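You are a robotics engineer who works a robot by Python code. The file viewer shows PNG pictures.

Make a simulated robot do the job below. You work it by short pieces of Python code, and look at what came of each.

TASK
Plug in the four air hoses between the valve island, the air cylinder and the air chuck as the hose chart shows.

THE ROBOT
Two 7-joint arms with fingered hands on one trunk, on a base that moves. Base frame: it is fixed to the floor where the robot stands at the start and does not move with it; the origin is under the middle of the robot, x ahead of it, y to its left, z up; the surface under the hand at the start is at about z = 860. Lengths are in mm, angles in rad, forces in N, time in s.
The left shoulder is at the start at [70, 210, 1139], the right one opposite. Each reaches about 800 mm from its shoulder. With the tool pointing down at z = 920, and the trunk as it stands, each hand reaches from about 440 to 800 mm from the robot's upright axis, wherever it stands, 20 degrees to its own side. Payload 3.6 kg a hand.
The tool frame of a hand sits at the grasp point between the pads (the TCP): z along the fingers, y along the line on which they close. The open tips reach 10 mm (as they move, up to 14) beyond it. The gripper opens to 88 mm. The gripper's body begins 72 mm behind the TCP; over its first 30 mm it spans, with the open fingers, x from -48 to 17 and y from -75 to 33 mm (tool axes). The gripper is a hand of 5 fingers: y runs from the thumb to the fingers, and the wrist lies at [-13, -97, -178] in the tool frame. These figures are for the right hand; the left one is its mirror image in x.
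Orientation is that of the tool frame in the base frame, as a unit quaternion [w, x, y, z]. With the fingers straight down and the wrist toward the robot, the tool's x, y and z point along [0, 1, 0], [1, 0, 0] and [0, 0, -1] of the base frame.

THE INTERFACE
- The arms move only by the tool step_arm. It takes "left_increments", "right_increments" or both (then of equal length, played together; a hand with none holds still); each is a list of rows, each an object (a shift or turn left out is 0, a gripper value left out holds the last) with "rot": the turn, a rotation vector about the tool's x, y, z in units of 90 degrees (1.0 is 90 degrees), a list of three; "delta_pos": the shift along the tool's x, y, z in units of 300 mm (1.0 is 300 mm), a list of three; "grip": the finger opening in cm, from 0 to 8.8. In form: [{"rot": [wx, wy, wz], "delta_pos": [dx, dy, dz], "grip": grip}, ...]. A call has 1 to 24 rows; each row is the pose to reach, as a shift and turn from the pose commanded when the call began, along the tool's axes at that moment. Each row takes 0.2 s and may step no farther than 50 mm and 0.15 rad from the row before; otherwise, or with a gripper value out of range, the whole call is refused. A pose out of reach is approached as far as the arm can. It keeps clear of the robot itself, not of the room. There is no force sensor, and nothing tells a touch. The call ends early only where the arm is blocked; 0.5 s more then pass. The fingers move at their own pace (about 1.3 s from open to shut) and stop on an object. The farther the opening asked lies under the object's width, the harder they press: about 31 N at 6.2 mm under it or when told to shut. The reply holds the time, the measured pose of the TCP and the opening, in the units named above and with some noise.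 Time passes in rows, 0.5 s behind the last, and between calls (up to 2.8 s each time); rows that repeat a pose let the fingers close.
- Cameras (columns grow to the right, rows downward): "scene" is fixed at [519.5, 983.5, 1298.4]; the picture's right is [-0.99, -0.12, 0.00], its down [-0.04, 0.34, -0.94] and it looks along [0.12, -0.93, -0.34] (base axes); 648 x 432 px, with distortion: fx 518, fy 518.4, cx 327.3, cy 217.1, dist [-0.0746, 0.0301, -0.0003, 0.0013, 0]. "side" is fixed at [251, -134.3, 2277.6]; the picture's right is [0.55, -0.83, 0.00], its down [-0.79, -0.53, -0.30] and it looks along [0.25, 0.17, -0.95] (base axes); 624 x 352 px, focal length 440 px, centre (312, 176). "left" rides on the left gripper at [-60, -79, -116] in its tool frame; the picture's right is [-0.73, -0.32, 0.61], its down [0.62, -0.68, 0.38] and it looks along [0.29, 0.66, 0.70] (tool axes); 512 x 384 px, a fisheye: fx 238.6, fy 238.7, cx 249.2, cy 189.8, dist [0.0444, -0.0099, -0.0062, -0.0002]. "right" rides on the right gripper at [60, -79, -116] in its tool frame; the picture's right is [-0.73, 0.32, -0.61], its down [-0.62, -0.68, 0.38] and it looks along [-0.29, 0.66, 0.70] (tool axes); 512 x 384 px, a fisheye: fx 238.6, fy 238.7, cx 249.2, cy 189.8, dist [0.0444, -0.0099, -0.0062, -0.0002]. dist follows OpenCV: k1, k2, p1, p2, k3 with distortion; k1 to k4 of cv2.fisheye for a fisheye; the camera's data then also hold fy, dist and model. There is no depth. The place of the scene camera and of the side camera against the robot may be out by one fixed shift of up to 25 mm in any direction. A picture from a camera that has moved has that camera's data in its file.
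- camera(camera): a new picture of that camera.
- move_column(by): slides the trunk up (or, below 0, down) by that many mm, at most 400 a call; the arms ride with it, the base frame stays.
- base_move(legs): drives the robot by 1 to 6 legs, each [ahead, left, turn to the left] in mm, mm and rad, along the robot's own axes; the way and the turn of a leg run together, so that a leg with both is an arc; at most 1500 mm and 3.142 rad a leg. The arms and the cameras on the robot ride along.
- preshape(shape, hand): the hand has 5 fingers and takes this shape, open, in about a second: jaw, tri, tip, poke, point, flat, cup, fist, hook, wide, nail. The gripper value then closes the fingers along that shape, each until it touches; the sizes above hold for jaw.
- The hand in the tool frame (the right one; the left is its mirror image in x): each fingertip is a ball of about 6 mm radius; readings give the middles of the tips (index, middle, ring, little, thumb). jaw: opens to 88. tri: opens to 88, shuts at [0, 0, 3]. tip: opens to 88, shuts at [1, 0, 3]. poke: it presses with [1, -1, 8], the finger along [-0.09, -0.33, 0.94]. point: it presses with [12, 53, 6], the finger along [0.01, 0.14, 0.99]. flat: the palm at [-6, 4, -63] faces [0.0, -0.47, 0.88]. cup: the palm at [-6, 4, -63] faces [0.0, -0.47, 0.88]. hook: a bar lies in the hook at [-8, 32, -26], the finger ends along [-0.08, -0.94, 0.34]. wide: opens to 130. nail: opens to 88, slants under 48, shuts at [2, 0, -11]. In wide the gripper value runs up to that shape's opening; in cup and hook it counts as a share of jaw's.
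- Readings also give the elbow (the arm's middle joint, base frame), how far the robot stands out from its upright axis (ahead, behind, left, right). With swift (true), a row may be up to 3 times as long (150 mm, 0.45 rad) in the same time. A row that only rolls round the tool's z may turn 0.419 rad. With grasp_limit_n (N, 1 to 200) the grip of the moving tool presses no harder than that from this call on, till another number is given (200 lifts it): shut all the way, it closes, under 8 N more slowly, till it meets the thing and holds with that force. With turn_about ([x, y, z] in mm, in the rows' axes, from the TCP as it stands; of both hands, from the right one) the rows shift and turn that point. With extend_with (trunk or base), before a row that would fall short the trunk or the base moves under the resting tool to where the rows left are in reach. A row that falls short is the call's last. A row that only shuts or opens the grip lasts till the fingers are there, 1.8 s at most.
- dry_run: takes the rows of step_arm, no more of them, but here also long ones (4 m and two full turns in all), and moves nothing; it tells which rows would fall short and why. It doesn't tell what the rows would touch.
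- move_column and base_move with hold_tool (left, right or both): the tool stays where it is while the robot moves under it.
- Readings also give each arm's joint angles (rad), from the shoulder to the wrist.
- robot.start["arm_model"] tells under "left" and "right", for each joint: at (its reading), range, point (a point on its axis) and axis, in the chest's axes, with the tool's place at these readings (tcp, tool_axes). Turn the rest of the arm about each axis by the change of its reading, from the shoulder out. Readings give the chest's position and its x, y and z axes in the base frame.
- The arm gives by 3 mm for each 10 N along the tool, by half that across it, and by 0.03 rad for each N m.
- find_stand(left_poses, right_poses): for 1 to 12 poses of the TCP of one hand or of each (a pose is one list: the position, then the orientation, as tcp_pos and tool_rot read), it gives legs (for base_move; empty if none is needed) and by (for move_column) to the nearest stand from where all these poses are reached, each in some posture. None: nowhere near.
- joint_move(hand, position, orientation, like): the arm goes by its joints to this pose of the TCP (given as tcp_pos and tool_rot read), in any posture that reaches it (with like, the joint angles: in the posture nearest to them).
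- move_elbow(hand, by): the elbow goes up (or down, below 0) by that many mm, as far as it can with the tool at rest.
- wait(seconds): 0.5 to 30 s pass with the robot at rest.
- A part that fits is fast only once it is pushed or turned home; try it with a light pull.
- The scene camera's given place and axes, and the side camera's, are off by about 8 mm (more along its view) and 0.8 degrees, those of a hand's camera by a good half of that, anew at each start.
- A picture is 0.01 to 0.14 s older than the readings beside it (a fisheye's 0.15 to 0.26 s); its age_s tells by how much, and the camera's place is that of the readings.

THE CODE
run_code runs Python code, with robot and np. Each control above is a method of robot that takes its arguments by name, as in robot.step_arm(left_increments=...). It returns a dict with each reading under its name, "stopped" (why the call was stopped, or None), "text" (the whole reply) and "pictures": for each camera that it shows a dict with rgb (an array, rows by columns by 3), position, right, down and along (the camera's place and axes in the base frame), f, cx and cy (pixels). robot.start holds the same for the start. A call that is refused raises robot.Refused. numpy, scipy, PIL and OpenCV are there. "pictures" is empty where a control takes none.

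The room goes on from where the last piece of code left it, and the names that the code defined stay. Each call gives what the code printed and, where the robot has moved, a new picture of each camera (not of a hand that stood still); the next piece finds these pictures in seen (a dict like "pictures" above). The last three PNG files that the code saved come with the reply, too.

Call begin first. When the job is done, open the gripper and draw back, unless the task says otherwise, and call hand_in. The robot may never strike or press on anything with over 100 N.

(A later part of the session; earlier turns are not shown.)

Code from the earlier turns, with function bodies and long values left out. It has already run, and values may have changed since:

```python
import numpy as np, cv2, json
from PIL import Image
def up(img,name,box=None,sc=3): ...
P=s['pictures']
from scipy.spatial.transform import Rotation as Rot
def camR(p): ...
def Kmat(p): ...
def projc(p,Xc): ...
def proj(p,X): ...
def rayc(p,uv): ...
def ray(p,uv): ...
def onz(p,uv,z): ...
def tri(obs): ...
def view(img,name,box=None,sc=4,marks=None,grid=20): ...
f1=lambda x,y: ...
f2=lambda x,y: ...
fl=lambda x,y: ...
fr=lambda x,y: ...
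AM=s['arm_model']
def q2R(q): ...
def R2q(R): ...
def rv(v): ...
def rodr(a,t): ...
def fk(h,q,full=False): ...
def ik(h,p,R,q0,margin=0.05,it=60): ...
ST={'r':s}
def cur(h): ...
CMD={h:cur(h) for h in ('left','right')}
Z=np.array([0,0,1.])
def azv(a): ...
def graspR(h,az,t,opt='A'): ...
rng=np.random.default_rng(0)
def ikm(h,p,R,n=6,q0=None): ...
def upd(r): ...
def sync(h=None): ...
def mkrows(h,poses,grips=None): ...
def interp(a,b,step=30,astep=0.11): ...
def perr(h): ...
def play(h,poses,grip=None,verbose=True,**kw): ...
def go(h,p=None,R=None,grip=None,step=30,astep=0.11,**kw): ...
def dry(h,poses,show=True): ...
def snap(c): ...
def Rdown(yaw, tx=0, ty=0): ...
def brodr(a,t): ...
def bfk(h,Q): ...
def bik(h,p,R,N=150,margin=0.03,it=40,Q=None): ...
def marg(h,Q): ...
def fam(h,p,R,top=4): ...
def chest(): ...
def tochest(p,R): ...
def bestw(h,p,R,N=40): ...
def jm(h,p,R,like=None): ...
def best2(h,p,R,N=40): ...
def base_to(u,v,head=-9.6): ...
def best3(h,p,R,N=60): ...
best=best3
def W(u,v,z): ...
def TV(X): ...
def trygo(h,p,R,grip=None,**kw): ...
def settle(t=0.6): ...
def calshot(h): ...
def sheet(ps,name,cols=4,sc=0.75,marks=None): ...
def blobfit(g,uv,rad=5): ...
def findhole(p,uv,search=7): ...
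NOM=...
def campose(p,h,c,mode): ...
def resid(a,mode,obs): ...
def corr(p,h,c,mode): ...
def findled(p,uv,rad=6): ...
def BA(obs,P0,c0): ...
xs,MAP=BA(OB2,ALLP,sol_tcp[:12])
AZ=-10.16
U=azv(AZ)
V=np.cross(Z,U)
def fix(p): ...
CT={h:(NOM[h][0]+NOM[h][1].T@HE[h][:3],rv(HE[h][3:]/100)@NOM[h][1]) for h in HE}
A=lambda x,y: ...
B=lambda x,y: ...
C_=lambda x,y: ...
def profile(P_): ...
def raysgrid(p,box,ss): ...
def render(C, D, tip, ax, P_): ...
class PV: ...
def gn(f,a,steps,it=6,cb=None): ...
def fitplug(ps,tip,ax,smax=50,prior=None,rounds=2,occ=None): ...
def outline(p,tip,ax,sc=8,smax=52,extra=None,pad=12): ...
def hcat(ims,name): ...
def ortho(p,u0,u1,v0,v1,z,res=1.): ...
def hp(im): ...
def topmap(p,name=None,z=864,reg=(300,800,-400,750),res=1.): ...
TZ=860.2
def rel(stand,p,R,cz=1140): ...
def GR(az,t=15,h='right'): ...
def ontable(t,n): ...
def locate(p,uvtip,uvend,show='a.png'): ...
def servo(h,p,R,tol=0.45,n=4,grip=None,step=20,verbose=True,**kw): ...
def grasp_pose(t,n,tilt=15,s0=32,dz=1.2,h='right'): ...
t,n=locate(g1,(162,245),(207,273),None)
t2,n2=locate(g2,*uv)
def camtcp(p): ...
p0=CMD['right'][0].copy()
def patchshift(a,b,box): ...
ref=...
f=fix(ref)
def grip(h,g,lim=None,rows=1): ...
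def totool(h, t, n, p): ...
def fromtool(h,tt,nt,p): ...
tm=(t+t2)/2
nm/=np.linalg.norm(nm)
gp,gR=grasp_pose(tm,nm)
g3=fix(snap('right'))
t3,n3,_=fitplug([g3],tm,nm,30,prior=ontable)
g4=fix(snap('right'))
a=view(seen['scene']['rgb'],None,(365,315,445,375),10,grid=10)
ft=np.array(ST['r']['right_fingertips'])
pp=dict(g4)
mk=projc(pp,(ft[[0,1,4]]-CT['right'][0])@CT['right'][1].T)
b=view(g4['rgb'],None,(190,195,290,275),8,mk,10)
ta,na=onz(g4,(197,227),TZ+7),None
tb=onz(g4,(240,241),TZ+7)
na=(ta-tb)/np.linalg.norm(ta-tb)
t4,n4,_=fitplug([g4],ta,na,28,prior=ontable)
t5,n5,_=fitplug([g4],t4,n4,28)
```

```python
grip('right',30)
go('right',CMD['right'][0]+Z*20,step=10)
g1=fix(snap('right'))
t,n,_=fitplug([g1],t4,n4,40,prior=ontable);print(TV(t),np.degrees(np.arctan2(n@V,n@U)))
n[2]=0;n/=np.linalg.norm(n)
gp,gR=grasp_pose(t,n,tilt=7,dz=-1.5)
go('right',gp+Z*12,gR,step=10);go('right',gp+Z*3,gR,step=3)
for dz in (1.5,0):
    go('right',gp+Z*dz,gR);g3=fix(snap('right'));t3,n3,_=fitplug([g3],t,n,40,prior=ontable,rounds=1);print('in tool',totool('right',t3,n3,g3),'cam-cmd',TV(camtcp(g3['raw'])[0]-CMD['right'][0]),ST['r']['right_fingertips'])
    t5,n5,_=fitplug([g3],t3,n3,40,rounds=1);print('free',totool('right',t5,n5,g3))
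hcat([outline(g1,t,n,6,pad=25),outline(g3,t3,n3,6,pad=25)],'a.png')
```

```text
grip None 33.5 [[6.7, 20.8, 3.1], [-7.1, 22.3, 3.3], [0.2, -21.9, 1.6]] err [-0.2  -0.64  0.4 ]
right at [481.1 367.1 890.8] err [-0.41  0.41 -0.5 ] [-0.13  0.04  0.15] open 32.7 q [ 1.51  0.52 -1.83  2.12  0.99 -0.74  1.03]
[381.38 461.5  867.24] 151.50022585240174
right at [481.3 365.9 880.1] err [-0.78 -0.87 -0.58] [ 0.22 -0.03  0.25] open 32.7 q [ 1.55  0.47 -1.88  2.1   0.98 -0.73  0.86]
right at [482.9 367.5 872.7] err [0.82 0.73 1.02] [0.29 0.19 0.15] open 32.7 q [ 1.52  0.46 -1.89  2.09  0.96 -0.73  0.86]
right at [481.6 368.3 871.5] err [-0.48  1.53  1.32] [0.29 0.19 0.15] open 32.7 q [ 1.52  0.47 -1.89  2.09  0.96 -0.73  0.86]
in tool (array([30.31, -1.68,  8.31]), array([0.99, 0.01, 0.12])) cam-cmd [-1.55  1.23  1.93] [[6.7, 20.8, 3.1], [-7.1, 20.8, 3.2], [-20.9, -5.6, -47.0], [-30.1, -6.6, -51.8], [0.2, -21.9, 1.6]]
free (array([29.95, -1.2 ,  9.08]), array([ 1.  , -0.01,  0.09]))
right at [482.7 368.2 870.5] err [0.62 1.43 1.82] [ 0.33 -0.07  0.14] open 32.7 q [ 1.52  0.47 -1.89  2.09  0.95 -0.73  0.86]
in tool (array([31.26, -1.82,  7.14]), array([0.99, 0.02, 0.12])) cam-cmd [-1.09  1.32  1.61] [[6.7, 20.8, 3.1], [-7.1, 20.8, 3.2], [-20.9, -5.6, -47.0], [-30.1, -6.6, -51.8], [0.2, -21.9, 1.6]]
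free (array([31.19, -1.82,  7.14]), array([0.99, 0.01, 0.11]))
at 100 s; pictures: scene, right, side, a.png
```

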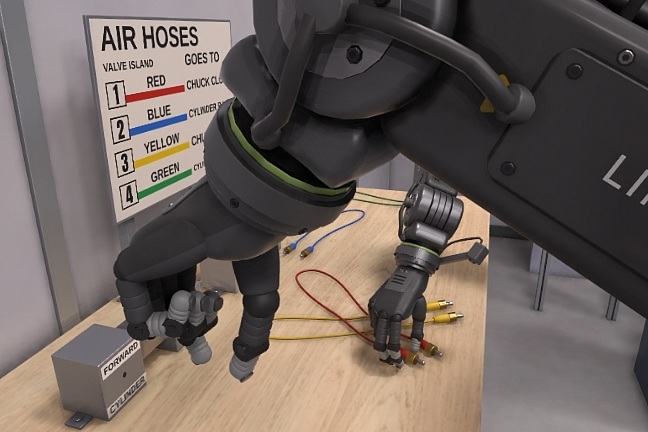

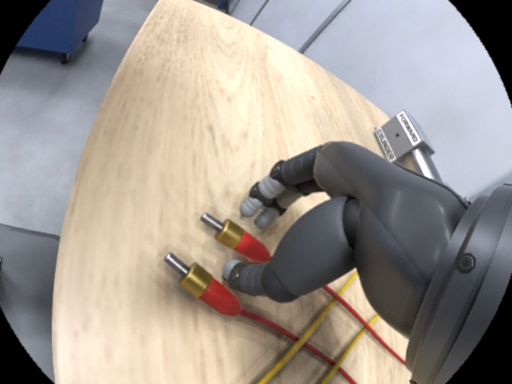

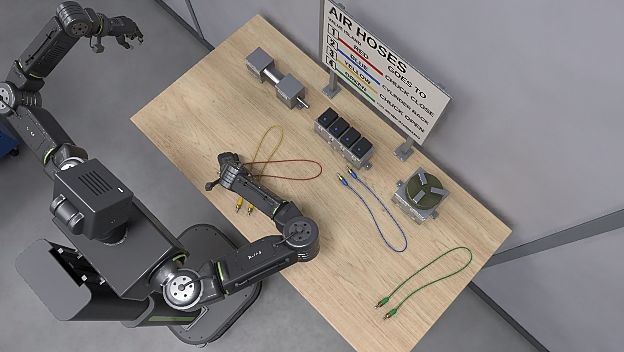

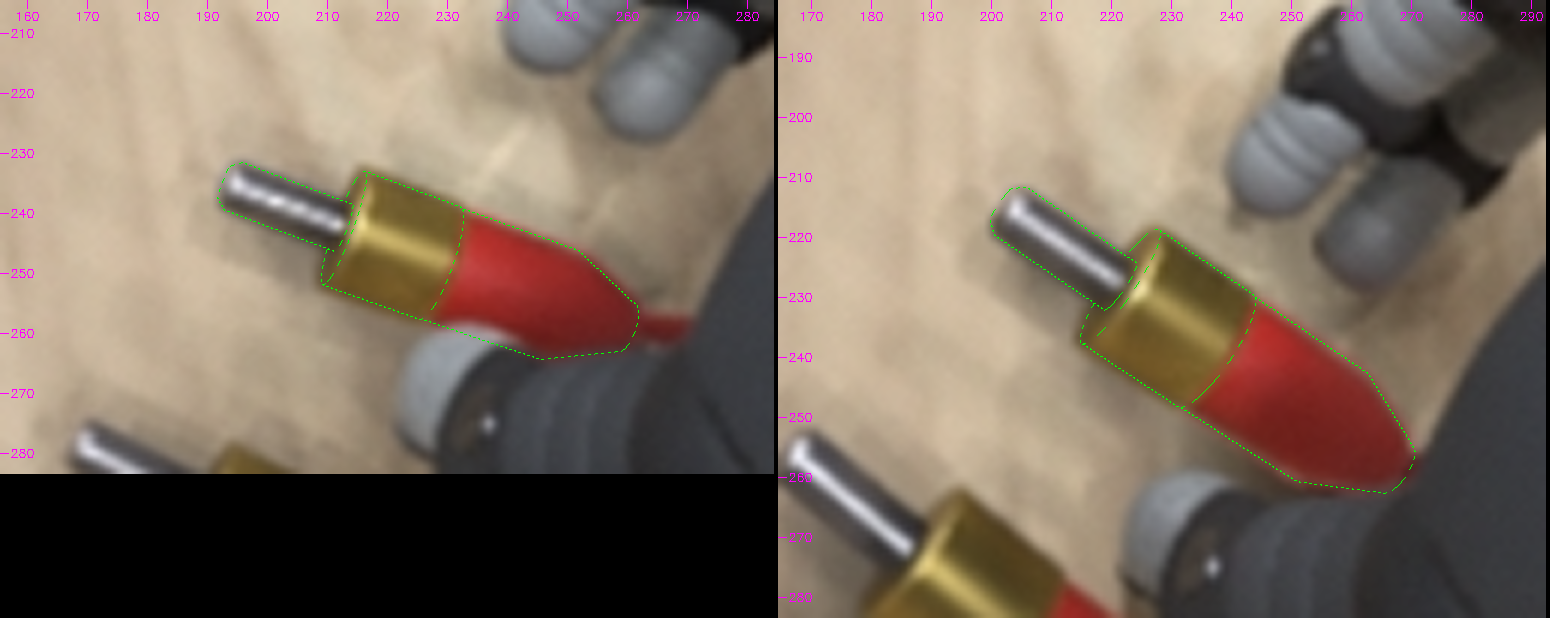

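```python
def inhand(h,tt,nt,p=None,smax=28,prior=None):
    p=p or fix(snap(h));t,n=fromtool(h,tt,nt,p);t,n,_=fitplug([p],t,n,smax,prior=prior)
    tt,nt=totool(h,t,n,p);ft=np.array(ST['r'][h+'_fingertips'])[[0,1,4]]
    d=[(f-tt)-((f-tt)@nt)*nt for f in ft]
    print('in hand tip',tt,'yaw %.1f pitch %.1f'%(np.degrees(np.arcsin(nt[1])),np.degrees(np.arcsin(nt[2]))),'finger offs',[x[1:].round(1).tolist() for x in d])
    return tt,nt,p,t,n
go('right',gp-Z*1.5,gR)
tt,nt=totool('right',t3,n3,g3)
tt,nt,pa_,ta,na=inhand('right',tt,nt,smax=40)
grip('right',0,10)
tt,nt,pb_,tb,nb=inhand('right',tt,nt)
grip('right',0,200,3)
go('right',gp+Z*25,gR,step=5)
tt,nt,pc_,tc,nc=inhand('right',tt,nt)
print(ST['r']['right_fingertips'])
hcat([outline(pa_,ta,na,5,pad=20),outline(pb_,tb,nb,5,pad=20),outline(pc_,tc,nc,5,pad=20)],'a.png')
```

```text
right at [483.1 368.4 870.6] err [1.02 1.63 3.42] [ 0.29 -0.18  0.28] open 32.1 q [ 1.52  0.47 -1.89  2.09  0.95 -0.72  0.86]
in hand tip [30.76 -1.47  8.2 ] yaw -0.7 pitch 4.5 finger offs [[22.0, -3.1], [21.4, -1.8], [-20.8, -4.2]]
grip None 8.8 [[7.8, 9.1, 3.5], [-6.9, 10.8, 3.7], [0.3, -13.9, 2.9]] err [0.82 0.07 2.72]
in hand tip [31.97 -3.89  6.46] yaw -6.1 pitch 0.4 finger offs [[10.3, -2.8], [10.4, -2.5], [-13.3, -3.4]]
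grip None 3.6 [[8.3, 8.1, 3.1], [-5.9, 9.8, 1.6], [-1.2, -10.2, 1.6]] err [-0.37  0.47  2.72]
right at [481.6 365.9 894.8] err [-0.48 -0.87  1.12] [0.15 0.12 0.15] open 3.6 q [ 1.61  0.47 -1.88  2.12  1.05 -0.73  0.86]
in hand tip [32.45 -4.92  4.08] yaw -8.8 pitch -2.2 finger offs [[8.5, 0.3], [8.7, -3.6], [-10.9, -3.7]]
[[8.0, 7.6, 5.4], [-6.2, 9.9, 2.0], [-21.1, -4.2, -55.0], [-30.9, -5.2, -59.8], [-0.2, -11.1, 1.6]]
code24:11: RuntimeWarning: invalid value encountered in divide
  d=np.stack([np.sin(th)*x/thd,np.sin(th)*y/thd,np.cos(th)],-1)
at 104 s; pictures: scene, right, side, a.png
```

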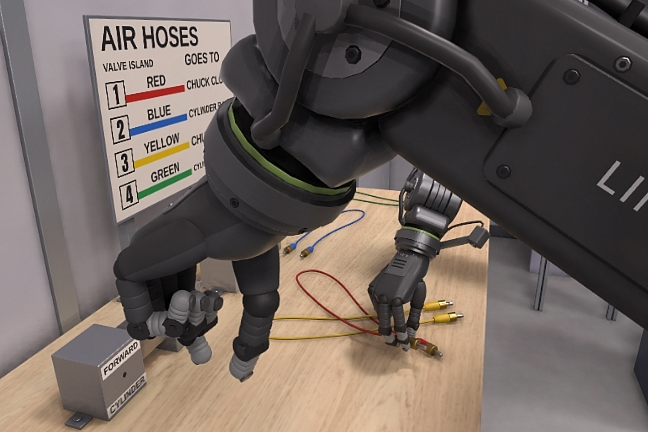

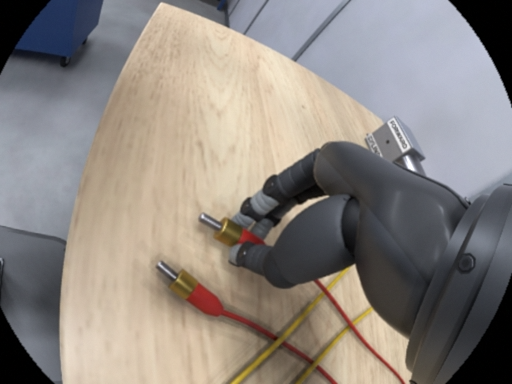

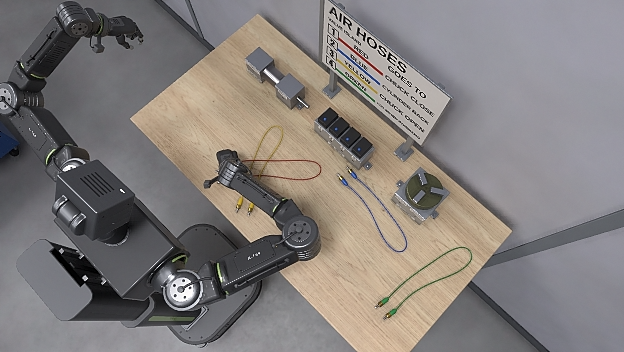

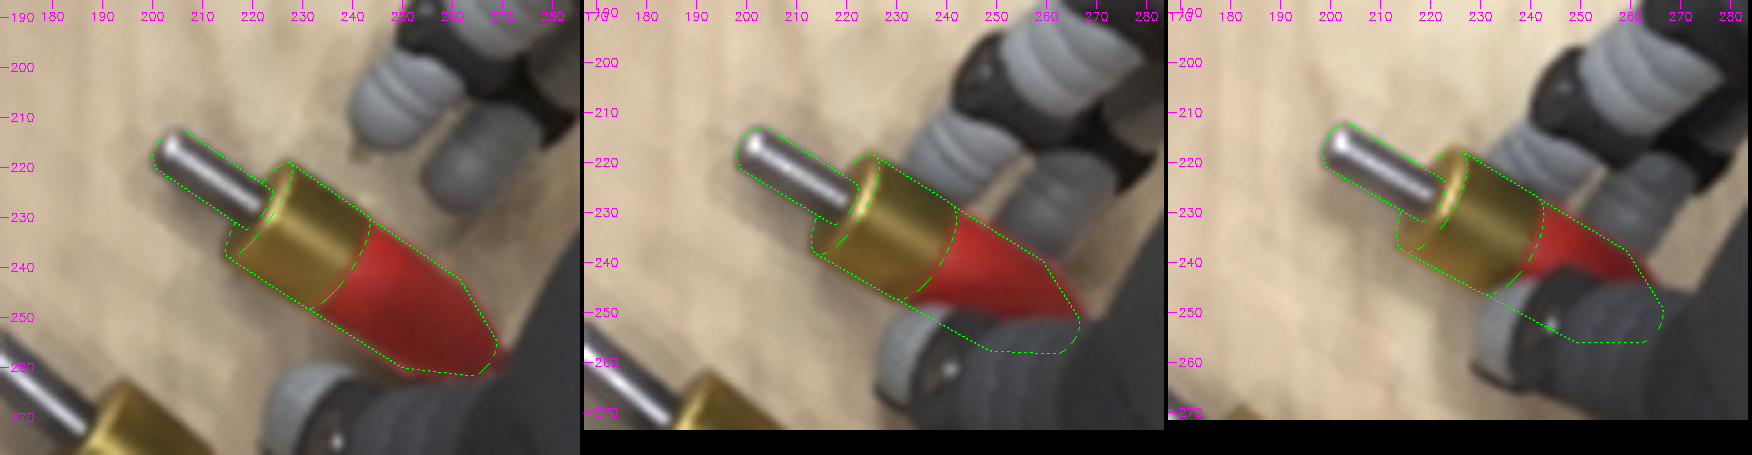

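```python
def via(h,pts,step=25,astep=0.1,run=True):
    pa=[];a=CMD[h]
    for b in pts: pa+=interp(a,b,step,astep);a=b
    k=int(np.ceil(len(pa)/24));r=dry(h,pa[::-1][::k][::-1],False)
    if 'every row is in reach' not in r['text']: print('NO',r['text'].split('\n')[0]);return False
    return play(h,pa) if run else True
way=[(W(470,430,935),GR(125,7)),(W(560,350,940),GR(85,7)),(W(590,200,940),GR(45,7)),(W(610,20,930),GR(15,7)),(W(640,-106,905),GR(5,7)),(W(703,-106,905),GR(5,7))]
print(via('right',way,run=False))
via('right',way[:2])
tt,nt,pc_,tc,nc=inhand('right',tt,nt)
hcat([outline(pc_,tc,nc,5,pad=20)],'a.png')
```

```text
True
right at [612.1 244.6 940. ] err [-0.86 -1.13  0.  ] [0.48 0.29 0.12] open 3.6 q [ 1.71  0.53 -1.85  1.94  0.94 -1.24  1.74]
in hand tip [32.   -3.16  6.52] yaw -6.4 pitch 0.1 finger offs [[8.0, -1.1], [8.7, -4.5], [-11.4, -4.9]]
at 107 s; pictures: scene, right, side, a.png
```

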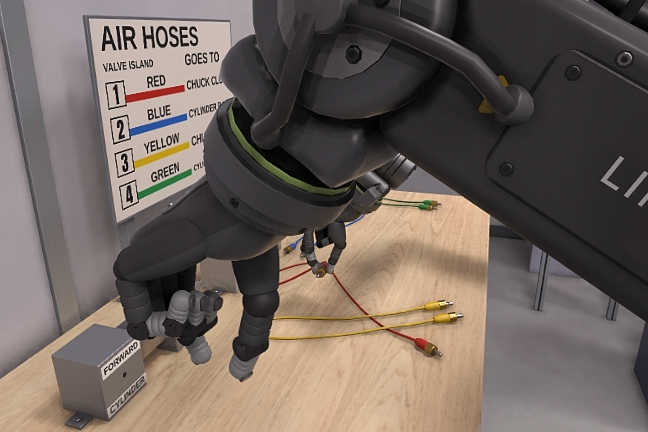

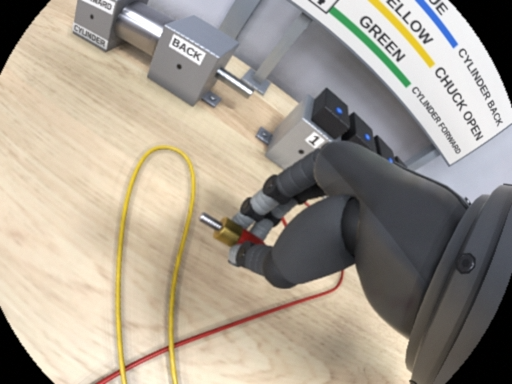

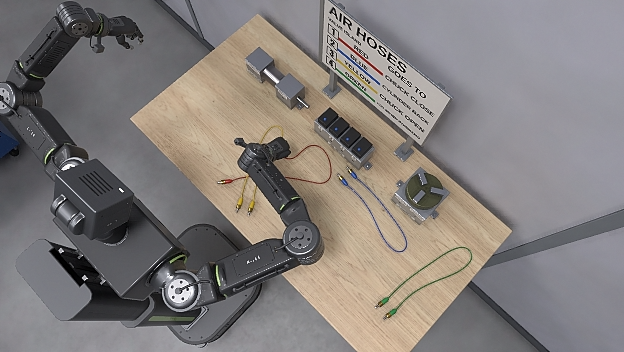

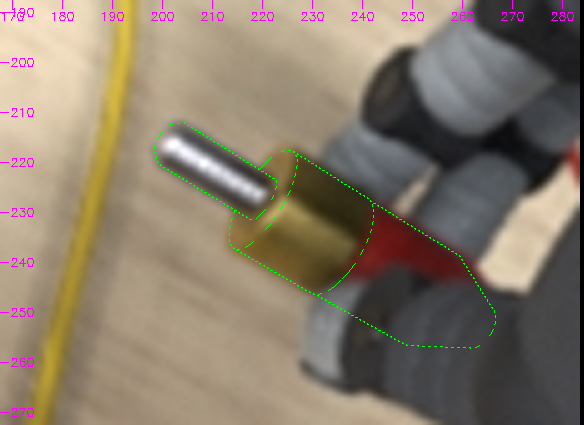

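```python
def lookpose(h,T,R,uv,dist):
    d=CT[h][1].T@rayc(P[h],uv);return np.array(T)-R@(CT[h][0]+d*dist)
T=tc-nc*8
for R,uv,ds in [(Rdown(AZ-30,-30),(370,150),190),(Rdown(AZ-40,-35),(350,160),190),(Rdown(AZ-20,-30),(390,120),190)]:
    p=lookpose('left',T,R,uv,ds);print(TV(p),'cam',TV(p+R@CT['left'][0]),'wrist',TV(p+R@[13,-97,-178]),'tcp dist',np.linalg.norm(p-T),bestw('left',p,R))
print('right wrist',TV(cur('right')[0]+cur('right')[1]@[-13,-97,-178]),'right cam',TV(pc_['position']))
```

```text
[575.05 475.14 961.9 ] cam [ 436.66  489.03 1025.02] wrist [ 431.73  572.9  1067.55] tcp dist 105.33953000774483 (np.float64(0.39915493648540235), array([ 1.42,  0.94, -1.68,  2.11,  0.26, -0.68,  1.3 ]))
[577.01 462.06 955.87] cam [ 439.28  503.   1007.7 ] wrist [ 446.28  588.72 1046.04] tcp dist 91.76252100435794 (np.float64(0.4776284623971767), array([ 1.04,  0.93, -1.28,  2.04,  0.44, -0.47,  0.84]))
[568.89 499.2  952.42] cam [ 430.18  488.85 1015.54] wrist [ 410.76  570.59 1058.07] tcp dist 126.44108318266568 (np.float64(0.3288793052386647), array([ 1.49,  0.95, -1.81,  2.18,  0.13, -0.87,  1.52]))
right wrist [ 460.89  321.23 1115.53] right cam [ 490.31  401.58 1061.49]
at 107 s; pictures: none, as the robot has not moved
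```

```python
R=Rdown(AZ-60,-35);p=lookpose('left',T,R,(335,170),215);print(TV(p),'cam',TV(p+R@CT['left'][0]),'wrist',TV(p+R@[13,-97,-178]),'tcp dist',np.linalg.norm(p-T),bestw('left',p,R))
if via('left',[(W(540,620,1050),Rdown(AZ-35,-20)),(p+V*40+Z*20,R),(p,R)]):
    settle();a=fix(snap('right'));b=fix(snap('left'))
    t,n=fromtool('right',tt,nt,a)
    t,n,_=fitplug([a,b],t,n,28,rounds=3);tt2,nt2=totool('right',t,n,a);print(tt2,np.degrees(np.arcsin(nt2[1:])))
    hcat([outline(a,t,n,6,pad=25),outline(b,t,n,8,pad=30)],'a.png')
```

```text
[582.44 465.7  964.12] cam [ 467.02  551.28 1015.95] wrist [ 502.92  629.43 1054.29] tcp dist 98.40649758699077 (np.float64(0.7145022316070857), array([ 1.19,  0.93, -1.37,  1.8 ,  1.99, -0.33, -0.7 ]))
left at [656.4 353.9 966.7] err [ 0.95 -1.76  2.58] [-0.1  -0.01  0.09] open 17.2 q [ 1.27  0.95 -1.46  1.82  2.05 -0.28 -0.72]
[32.41 -6.57  2.6 ] [-10.14  -2.86]
at 112 s; pictures: scene, left, side, a.png
```

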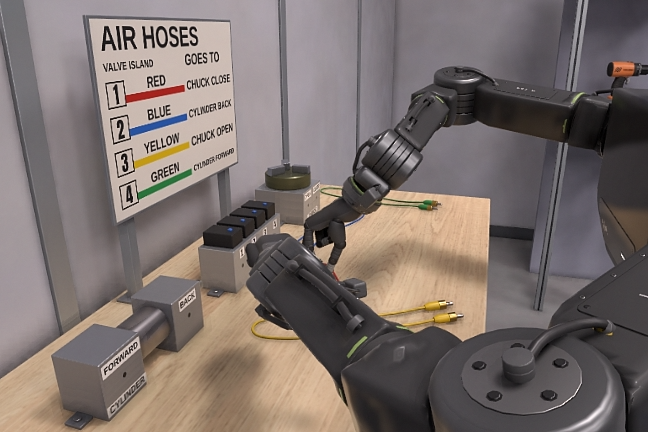

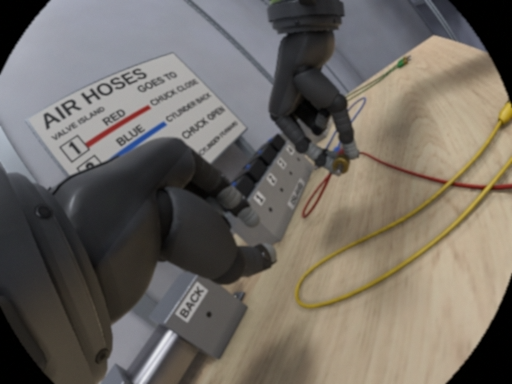

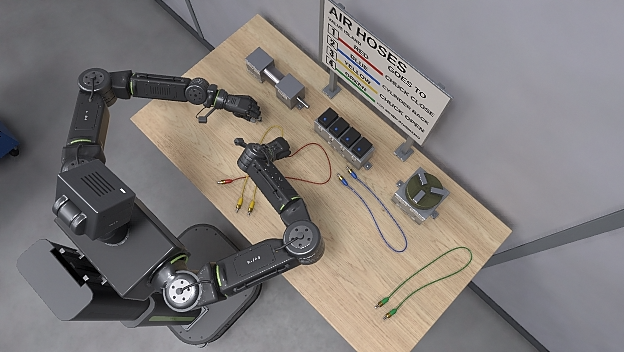

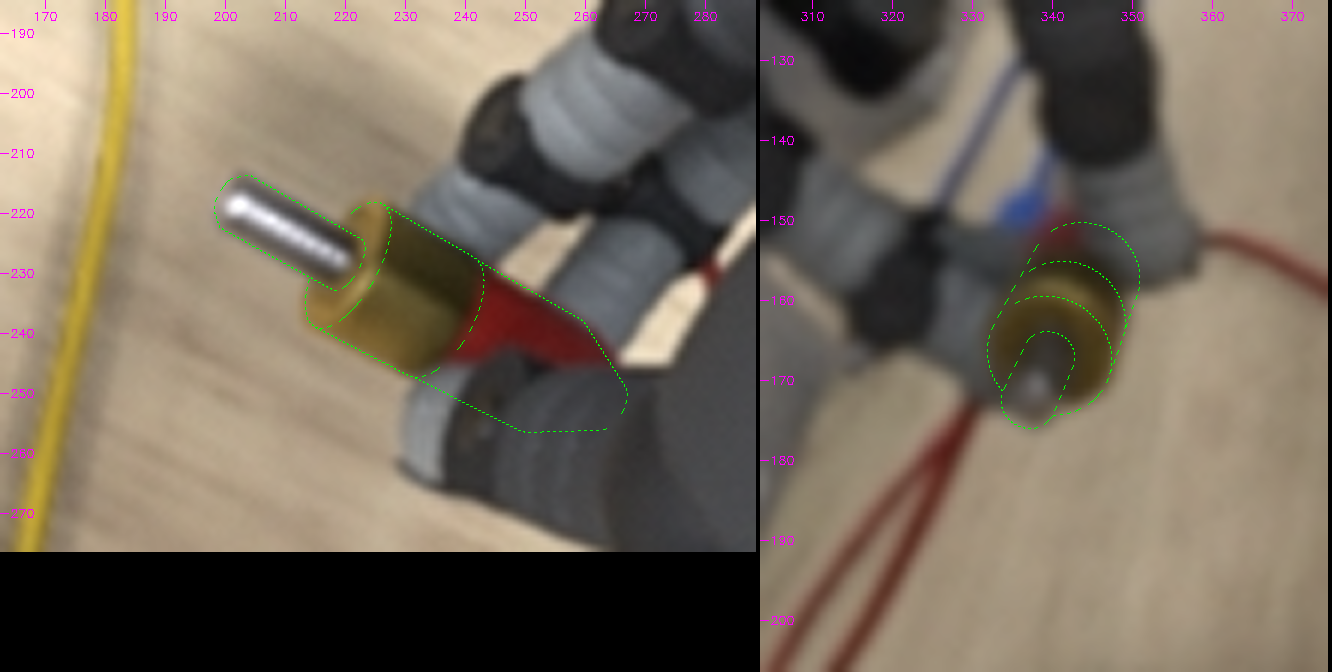

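```python
tt,nt=tt2,nt2
HS=np.array([(0,0,0,12),(0,30,-20,20),(0,-25,-25,15),(-15,20,-55,36),(-10,-25,-70,35),(-13,-45,-105,42),(-13,-70,-140,46),(-13,-97,-178,62),(60,-79,-120,26),(35,-95,-140,22)],float)
def spheres(h,q,c,C):
    p,R,pts,_=fk(h,q,True);S=HS.copy()
    if h=='left': S[:,0]*=-1
    o=[np.r_[p+R@x[:3],x[3]] for x in S]
    o+=[np.r_[pts[3]+(pts[5]-pts[3])*a,58] for a in (0,.2,.4,.6,.8)]+[np.r_[pts[1]+(pts[3]-pts[1])*a,62] for a in (.4,.7)]
    o=np.array(o);o[:,:3]=o[:,:3]@C.T+c;return o
BOX=[((305,930),(-385,830),(820,860.2)),((720,790),(130,340),(860,940)),((727,785),(138,332),(860,970)),((720,850),(-140,-10),(860,985)),((720,800),(405,680),(860,942)),((850,900),(20,500),(1010,1400))]
def envclear(S):
    T=np.c_[S[:,:3]@U,S[:,:3]@V,S[:,2]];d=1e9
    for b in BOX:
        b=np.array(b);e=np.maximum(np.maximum(b[:,0]-T,T-b[:,1]),0);d=np.minimum(d,np.linalg.norm(e,axis=1)-S[:,3])
    return d
def pairclear(A_,B_): return (np.linalg.norm(A_[:,None,:3]-B_[None,:,:3],axis=2)-A_[:,None,3]-B_[None,:,3]).min()
def segclear(a,b,S):
    d=b-a;tq=np.clip((S[:,:3]-a)@d/(d@d),0,1);return (np.linalg.norm(a+tq[:,None]*d-S[:,:3],axis=1)-S[:,3])
def obs_search(stand,port,N=60000,top=5):
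    c=W(stand[0]+5,stand[1],1145);C=np.c_[U,V,Z];Rr_=GR(-8,3);pr=port-U*33
    mg,qr=best('right',*rel(stand,pr,Rr_,1145));SR=spheres('right',qr,c,C);rc=pr+Rr_@CT['right'][0];rd=(port-rc)/np.linalg.norm(port-rc)
    m=AM['left'];lo=np.array([.5,-.2,-2.4,.3,-.3,-1.25,-2.7]);hi=np.array([2.4,1.3,-.4,2.2,2.7,-.25,2.7])
    Q=rng.uniform(lo,hi,(N*5,7));p,R,pts,_=bfk('left',Q);p=p@C.T+c;R=C@R
    cam=p+R@CT['left'][0];v=port-cam;ds=np.linalg.norm(v,axis=1)
    vc=np.einsum('ij,nkj,nk->ni',CT['left'][1],R,v);uv=projc(P['left'],vc)
    free=(np.hypot(uv[:,0]-250,uv[:,1]-190)<190)&(uv[:,1]>35)&(uv[:,1]<350)&((uv[:,0]>300)|(uv[:,1]<115))
    sens=np.linalg.norm(np.cross(v/ds[:,None],rd),axis=1)/ds*238
    off=(v@U)/ds
    k=np.nonzero(free&(p[:,2]>900)&(cam[:,2]>910)&(off>.2)&(off<.62)&(sens>.4))[0];k=k[np.argsort(-sens[k])];out=[]
    for i in k[:1500]:
        SL=spheres('left',Q[i],c,C)
        if envclear(SL).min()>30 and pairclear(SL,SR)>35 and segclear(cam[i],port,SR[2:]).min()>0 :
            out.append((p[i],R[i],Q[i]));print('  sens %.2f dist %.0f'%(sens[i],ds[i]),'tcp',TV(p[i]-port).round(),'cam',TV(cam[i]-port).round(),'uv',uv[i].round(),'q',Q[i],'clear %.0f %.0f'%(envclear(SL).min(),pairclear(SL,SR)))
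            if len(out)>=top: break
    print('right margin',mg,qr);return out
for stand in [(30,385),(45,290),(50,210)]:
    print(stand);o=obs_search(stand,MAP['close'])
```

```text
(30, 385)
Traceback (most recent call last):
  File "code37", line 37, in <module>
    print(stand);o=obs_search(stand,MAP['close'])
                   ~~~~~~~~~~^^^^^^^^^^^^^^^^^^^^
  File "code37", line 21, in obs_search
    mg,qr=best('right',*rel(stand,pr,Rr_,1145));SR=spheres('right',qr,c,C);rc=pr+Rr_@CT['right'][0];rd=(port-rc)/np.linalg.norm(port-rc)
                                                   ~~~~~~~^^^^^^^^^^^^^^^^
  File "code37", line 5, in spheres
    p,R,pts,_=fk(h,q,True);S=HS.copy()
              ~~^^^^^^^^^^
  File "code4", line 16, in fk
    Ri=rodr(m['axis'][i],q[i]-m['at'][i]);ti=m['point'][i]-Ri@m['point'][i]
                         ~^^^
TypeError: 'NoneType' object is not subscriptable
at 112 s; pictures: none, as the robot has not moved
```

```python
pr=MAP['close']-U*18
for az,tl in [(-8,0),(-8,10),(0,0),(0,10)]:
    for cz in (1145,1220):
        print('az',az,'t',tl,'cz',cz,' | '.join('u%d '%u+' '.join('%5.2f'%best('right',*rel((u,v),pr,GR(az,tl),cz),30)[0] for v in (150,250,350,450)) for u in (30,55,80)))
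```

```text
az -8 t 0 cz 1145 u30 -1.00 -1.00 -1.00 -1.00 | u55 -1.00 -1.00  0.04 -1.00 | u80 -1.00 -1.00  0.07 -1.00
az -8 t 0 cz 1220 u30 -1.00 -1.00 -1.00 -1.00 | u55 -1.00  0.05 -1.00 -1.00 | u80 -1.00  0.07  0.14 -1.00
az -8 t 10 cz 1145 u30  0.03  0.09  0.17 -1.00 | u55  0.04  0.09  0.15  0.16 | u80  0.05  0.07  0.13  0.23
az -8 t 10 cz 1220 u30  0.07  0.16 -1.00 -1.00 | u55  0.07  0.16  0.24 -1.00 | u80  0.10  0.14  0.22  0.33
az 0 t 0 cz 1145 u30 -1.00  0.04 -1.00 -1.00 | u55 -1.00  0.06  0.12 -1.00 | u80 -1.00  0.06  0.12  0.21
az 0 t 0 cz 1220 u30 -1.00 -1.00 -1.00 -1.00 | u55  0.05  0.13  0.20 -1.00 | u80  0.05  0.11  0.20 -1.00
az 0 t 10 cz 1145 u30  0.09  0.14  0.22 -1.00 | u55  0.08  0.13  0.21  0.32 | u80  0.08  0.12  0.18  0.29
az 0 t 10 cz 1220 u30  0.15  0.22  0.32 -1.00 | u55  0.14  0.20  0.26 -1.00 | u80  0.12  0.18  0.26  0.40
at 112 s; pictures: none, as the robot has not moved
```

```python
via('left',[(CMD['left'][0]+V*80+Z*50-U*30,CMD['left'][1]),(W(520,600,1080),Rdown(AZ-35,-15))])
def tippx(tt): return projc(P['right'],CT['right'][1]@(tt-CT['right'][0]))[0]
print(tippx(tt))
ims=[]
for w_ in [(W(590,200,940),GR(50,7)),(W(600,20,925),GR(25,7))]:
    via('right',[w_]);a_,b_,pc_,tc,nc=inhand('right',tt,nt);print(tippx(a_),ST['r']['clock']);ims.append(outline(pc_,tc,nc,5,pad=20))
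hcat(ims,'a.png')
```

```text
left at [ 615.4  496.  1079.1] err [-2.28 -2.86 -0.9 ] [ 0.13 -0.17  0.4 ] open 17.2 q [ 1.66  1.31 -1.4   2.17  1.47 -0.89  0.32]
[200.02 217.1 ]
right at [616.2  92.2 938.1] err [ 0.17 -0.59 -1.9 ] [0.39 0.31 0.15] open 3.7 q [ 1.94  0.68 -2.15  1.91  1.07 -1.3   2.1 ]
in hand tip [ 36.27 -13.41  -5.25] yaw -25.2 pitch -10.2 finger offs [[6.5, 3.0], [2.0, -0.6], [-12.4, 1.7]]
[195.33 218.21] 118.1
right at [595.1 -87.5 922.2] err [ 0.98 -1.35 -2.8 ] [ 0.13 -0.16  0.26] open 3.4 q [ 1.96  0.94 -2.27  1.73  1.07 -1.31  2.1 ]
in hand tip [31.46  0.59 12.94] yaw -10.0 pitch -10.9 finger offs [[2.8, -13.5], [1.9, -17.6], [-14.9, -15.5]]
[198.81 214.17] 120.9
at 121 s; pictures: scene, right, left, side, a.png
```

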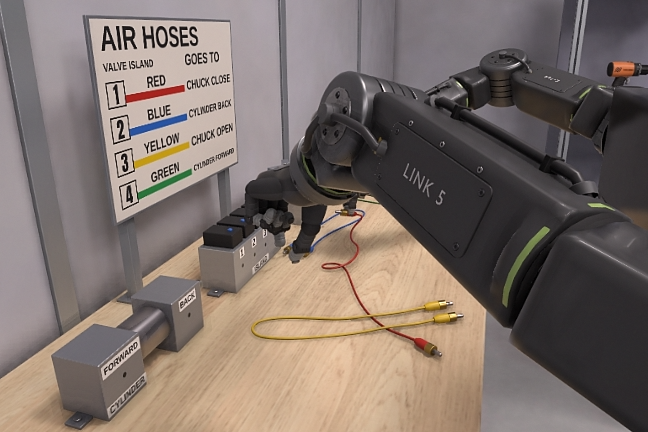

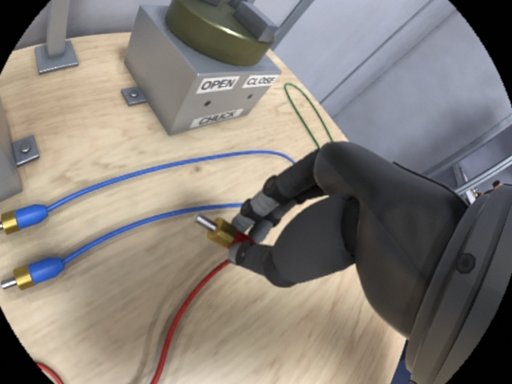

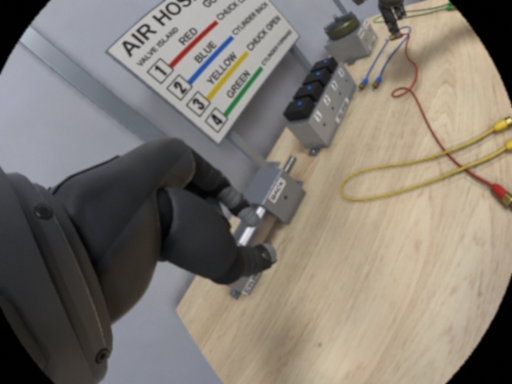

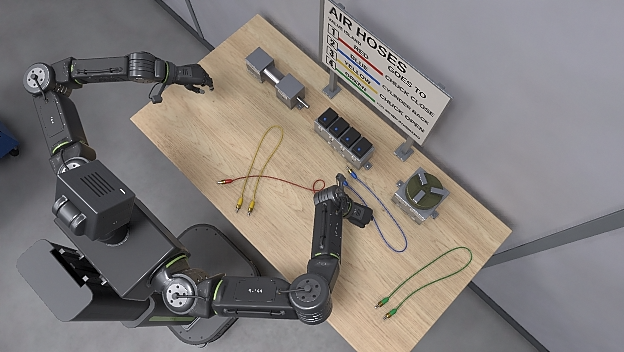

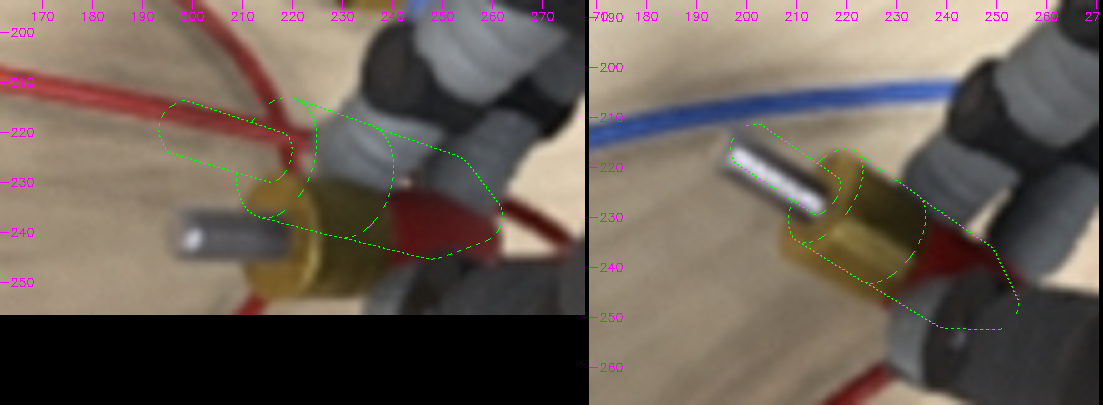

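```python
a=view(seen['scene']['rgb'],None,(300,190,400,320),6)
b=view(seen['left']['rgb'],None,(360,0,460,150),5)
c=view(seen['side']['rgb'],None,(280,150,380,230),6)
hcat([a,b,c],'a.png')
print(ST['r']['right_fingertips'])
```

```text
[[6.9, 7.4, 3.8], [-6.6, 8.8, 2.2], [-21.4, -2.5, -56.0], [-30.9, -5.2, -59.8], [0.8, -9.8, 2.3]]
at 121 s; pictures: a.png
```

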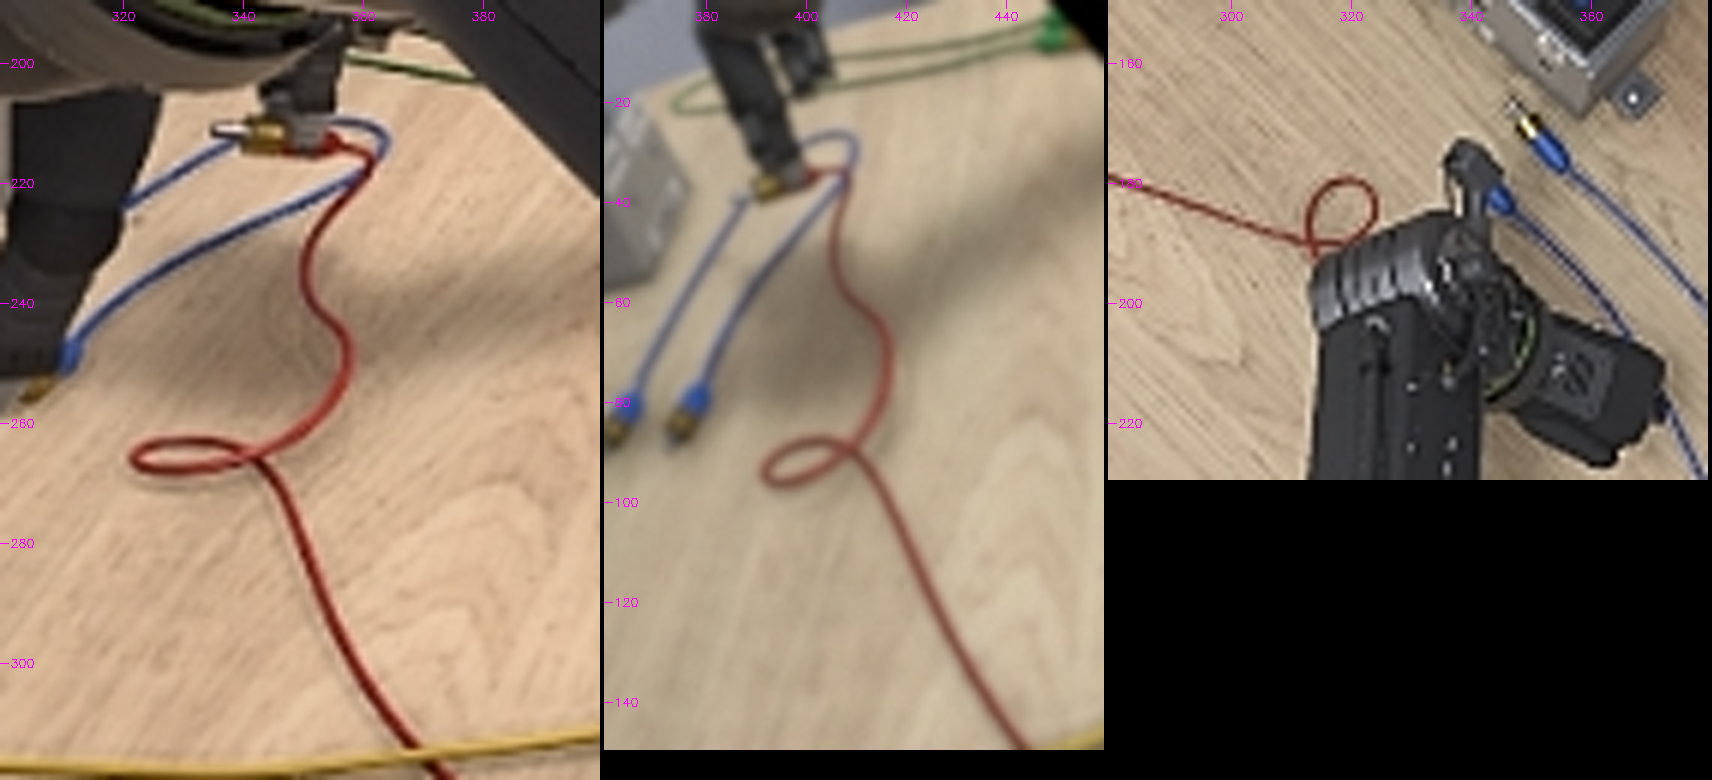

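```python
via('left',[(W(480,640,1100),Rdown(AZ-35,-20))])
print(via('right',[(W(570,30,1020),GR(45,15)),(W(560,60,1180),GR(75,35))]))
a=view(snap('scene')['rgb'],None,(280,40,460,380),3)
b=view(snap('left')['rgb'],None,(300,0,512,250),4)
hcat([a,b],'a.png')
```

```text
left at [ 583.1  541.4 1098.2] err [-2.27 -3.89 -1.8 ] [ 0.06 -0.31  0.11] open 17.2 q [ 1.66  1.55 -1.35  2.26  1.64 -0.82  0.16]
right at [ 562.3  -44.  1178.4] err [ 0.5  -4.28 -1.6 ] [ 0.14 -0.11  0.13] open 0.0 q [ 2.39  1.35 -1.97  1.78  1.77 -1.07  0.93]
True
at 126 s; pictures: scene, right, left, side, a.png
```

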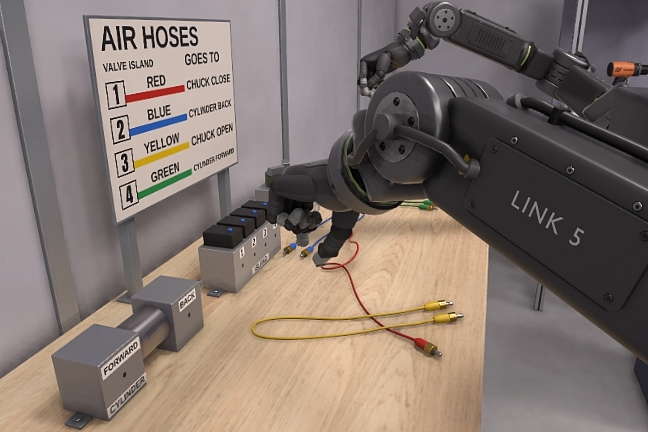

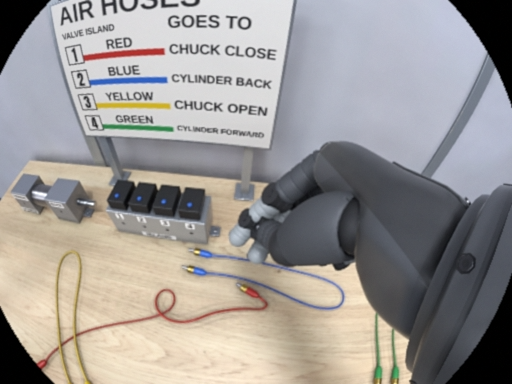

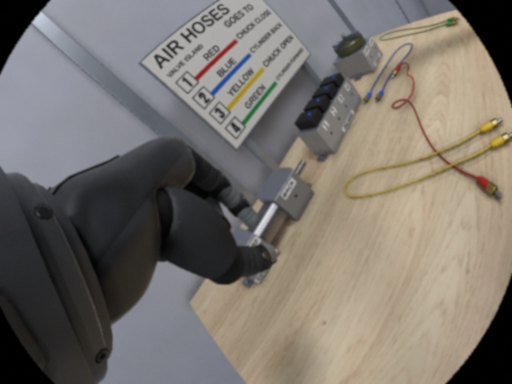

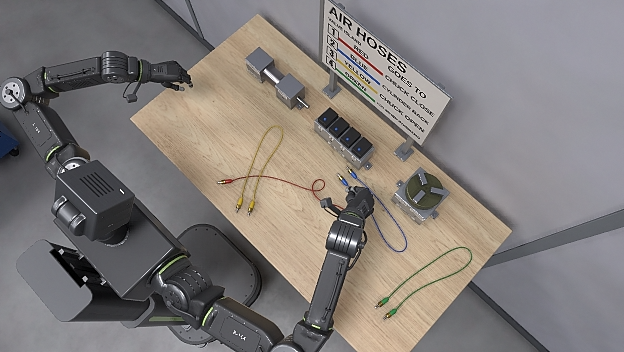

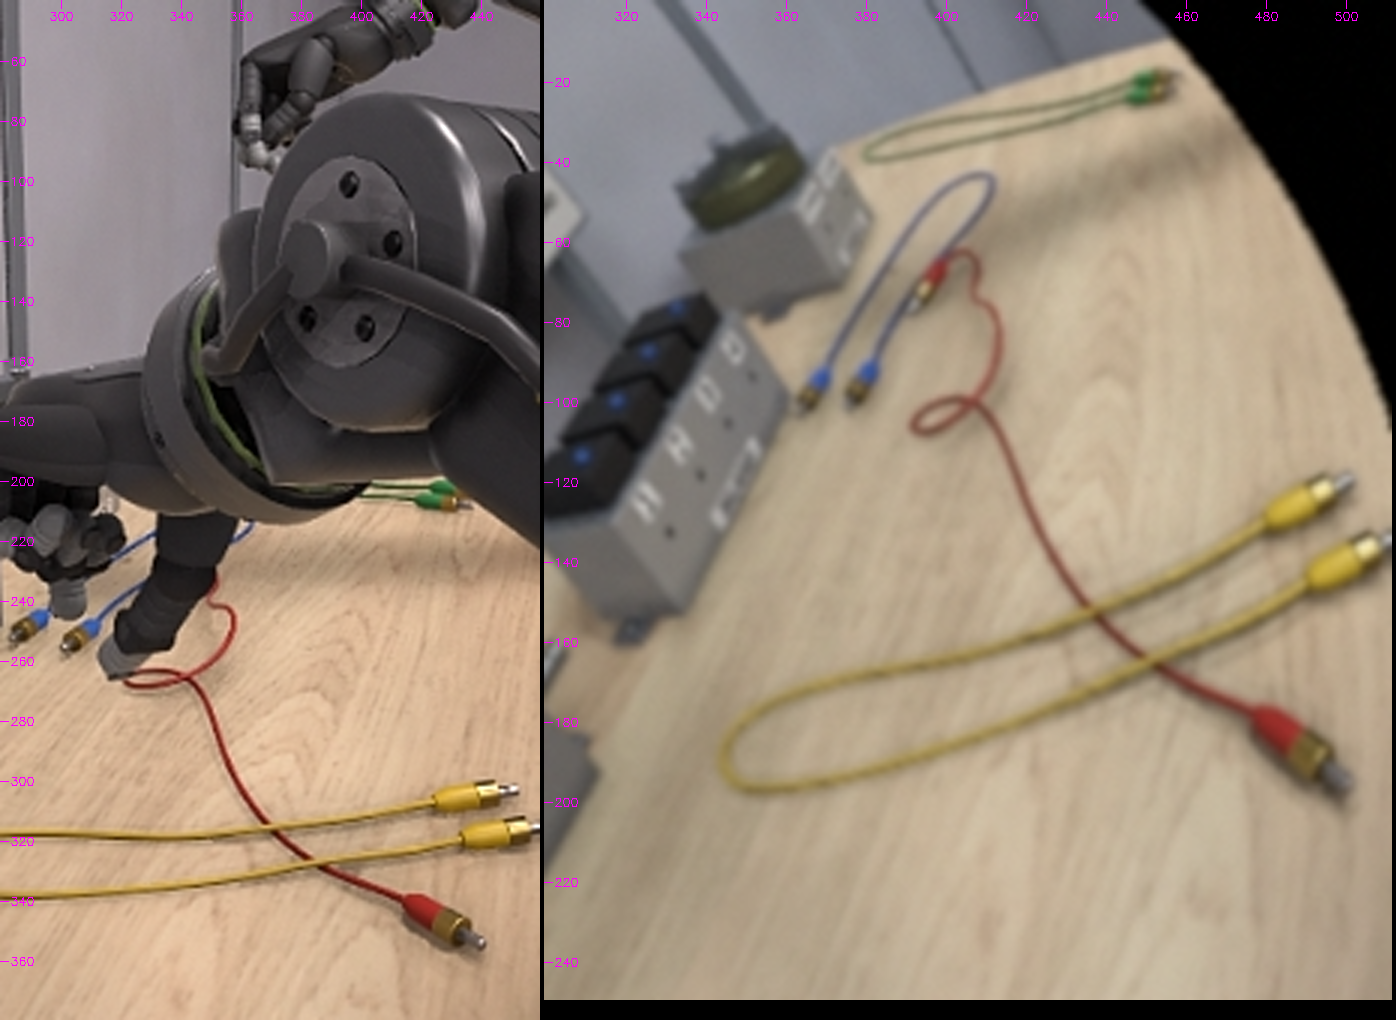

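```python
via('right',[(W(540,200,1020),GR(90,0))])
upd(robot.preshape(shape='nail',hand='right'))
Rl=Rdown(AZ-60,-45);pl=lookpose('left',W(540,200,1030),Rl,(340,175),200);print(TV(pl))
via('left',[(W(520,480,1080),Rl),(pl,Rl)])
A1=[];A2=[]
for g in (40,26,16,8,0):
    grip('right',g,200,3);a=fix(snap('right'));b=fix(snap('left'))
    uv=proj(b,W(540,200,1035))[0]
    A1.append(view(a['rgb'],None,(210,180,290,290),4,grid=0));A2.append(view(b['rgb'],None,(uv[0]-40,uv[1]-45,uv[0]+40,uv[1]+40),4,grid=0))
Image.fromarray(np.vstack([np.hstack(A1),np.hstack(A2)])).save('a.png')
```

```text
right at [ 565.7  101.3 1020.8] err [-1.11 -0.31  0.8 ] [ 0.23 -0.1   0.18] open 0.0 q [ 2.21  0.92 -2.16  2.13  1.23 -1.09  1.32]
[ 569.18  281.02 1048.06]
left at [ 609.6  176.4 1048.3] err [-0.23  0.19  0.24] [ 0.27 -0.08  0.03] open 17.2 q [ 1.2   0.5  -1.25  1.85  0.76 -0.41  0.52]
grip None 40.4 [[0.7, 25.8, -11.7], [-7.0, -2.6, -39.6], [1.2, -26.6, -11.4]] err [-0.41 -0.59 -0.3 ]
grip None 26.8 [[1.8, 20.0, -10.9], [-7.0, -2.6, -39.6], [2.4, -20.1, -12.0]] err [-0.41 -0.59 -0.3 ]
grip None 16.2 [[3.3, 14.2, -10.6], [-6.2, -3.2, -40.8], [1.6, -14.2, -12.2]] err [-0.41 -0.59 -0.3 ]
grip None 6.8 [[3.1, 9.5, -10.2], [-6.2, -3.2, -40.8], [1.5, -11.0, -11.8]] err [-0.41 -0.59 -0.3 ]
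grip None 0.0 [[4.6, 3.2, -11.3], [-7.2, -2.7, -46.5], [2.3, -4.5, -11.9]] err [-0.43 -0.49 -0.4 ]
at 142 s; pictures: scene, right, left, side, a.png
```

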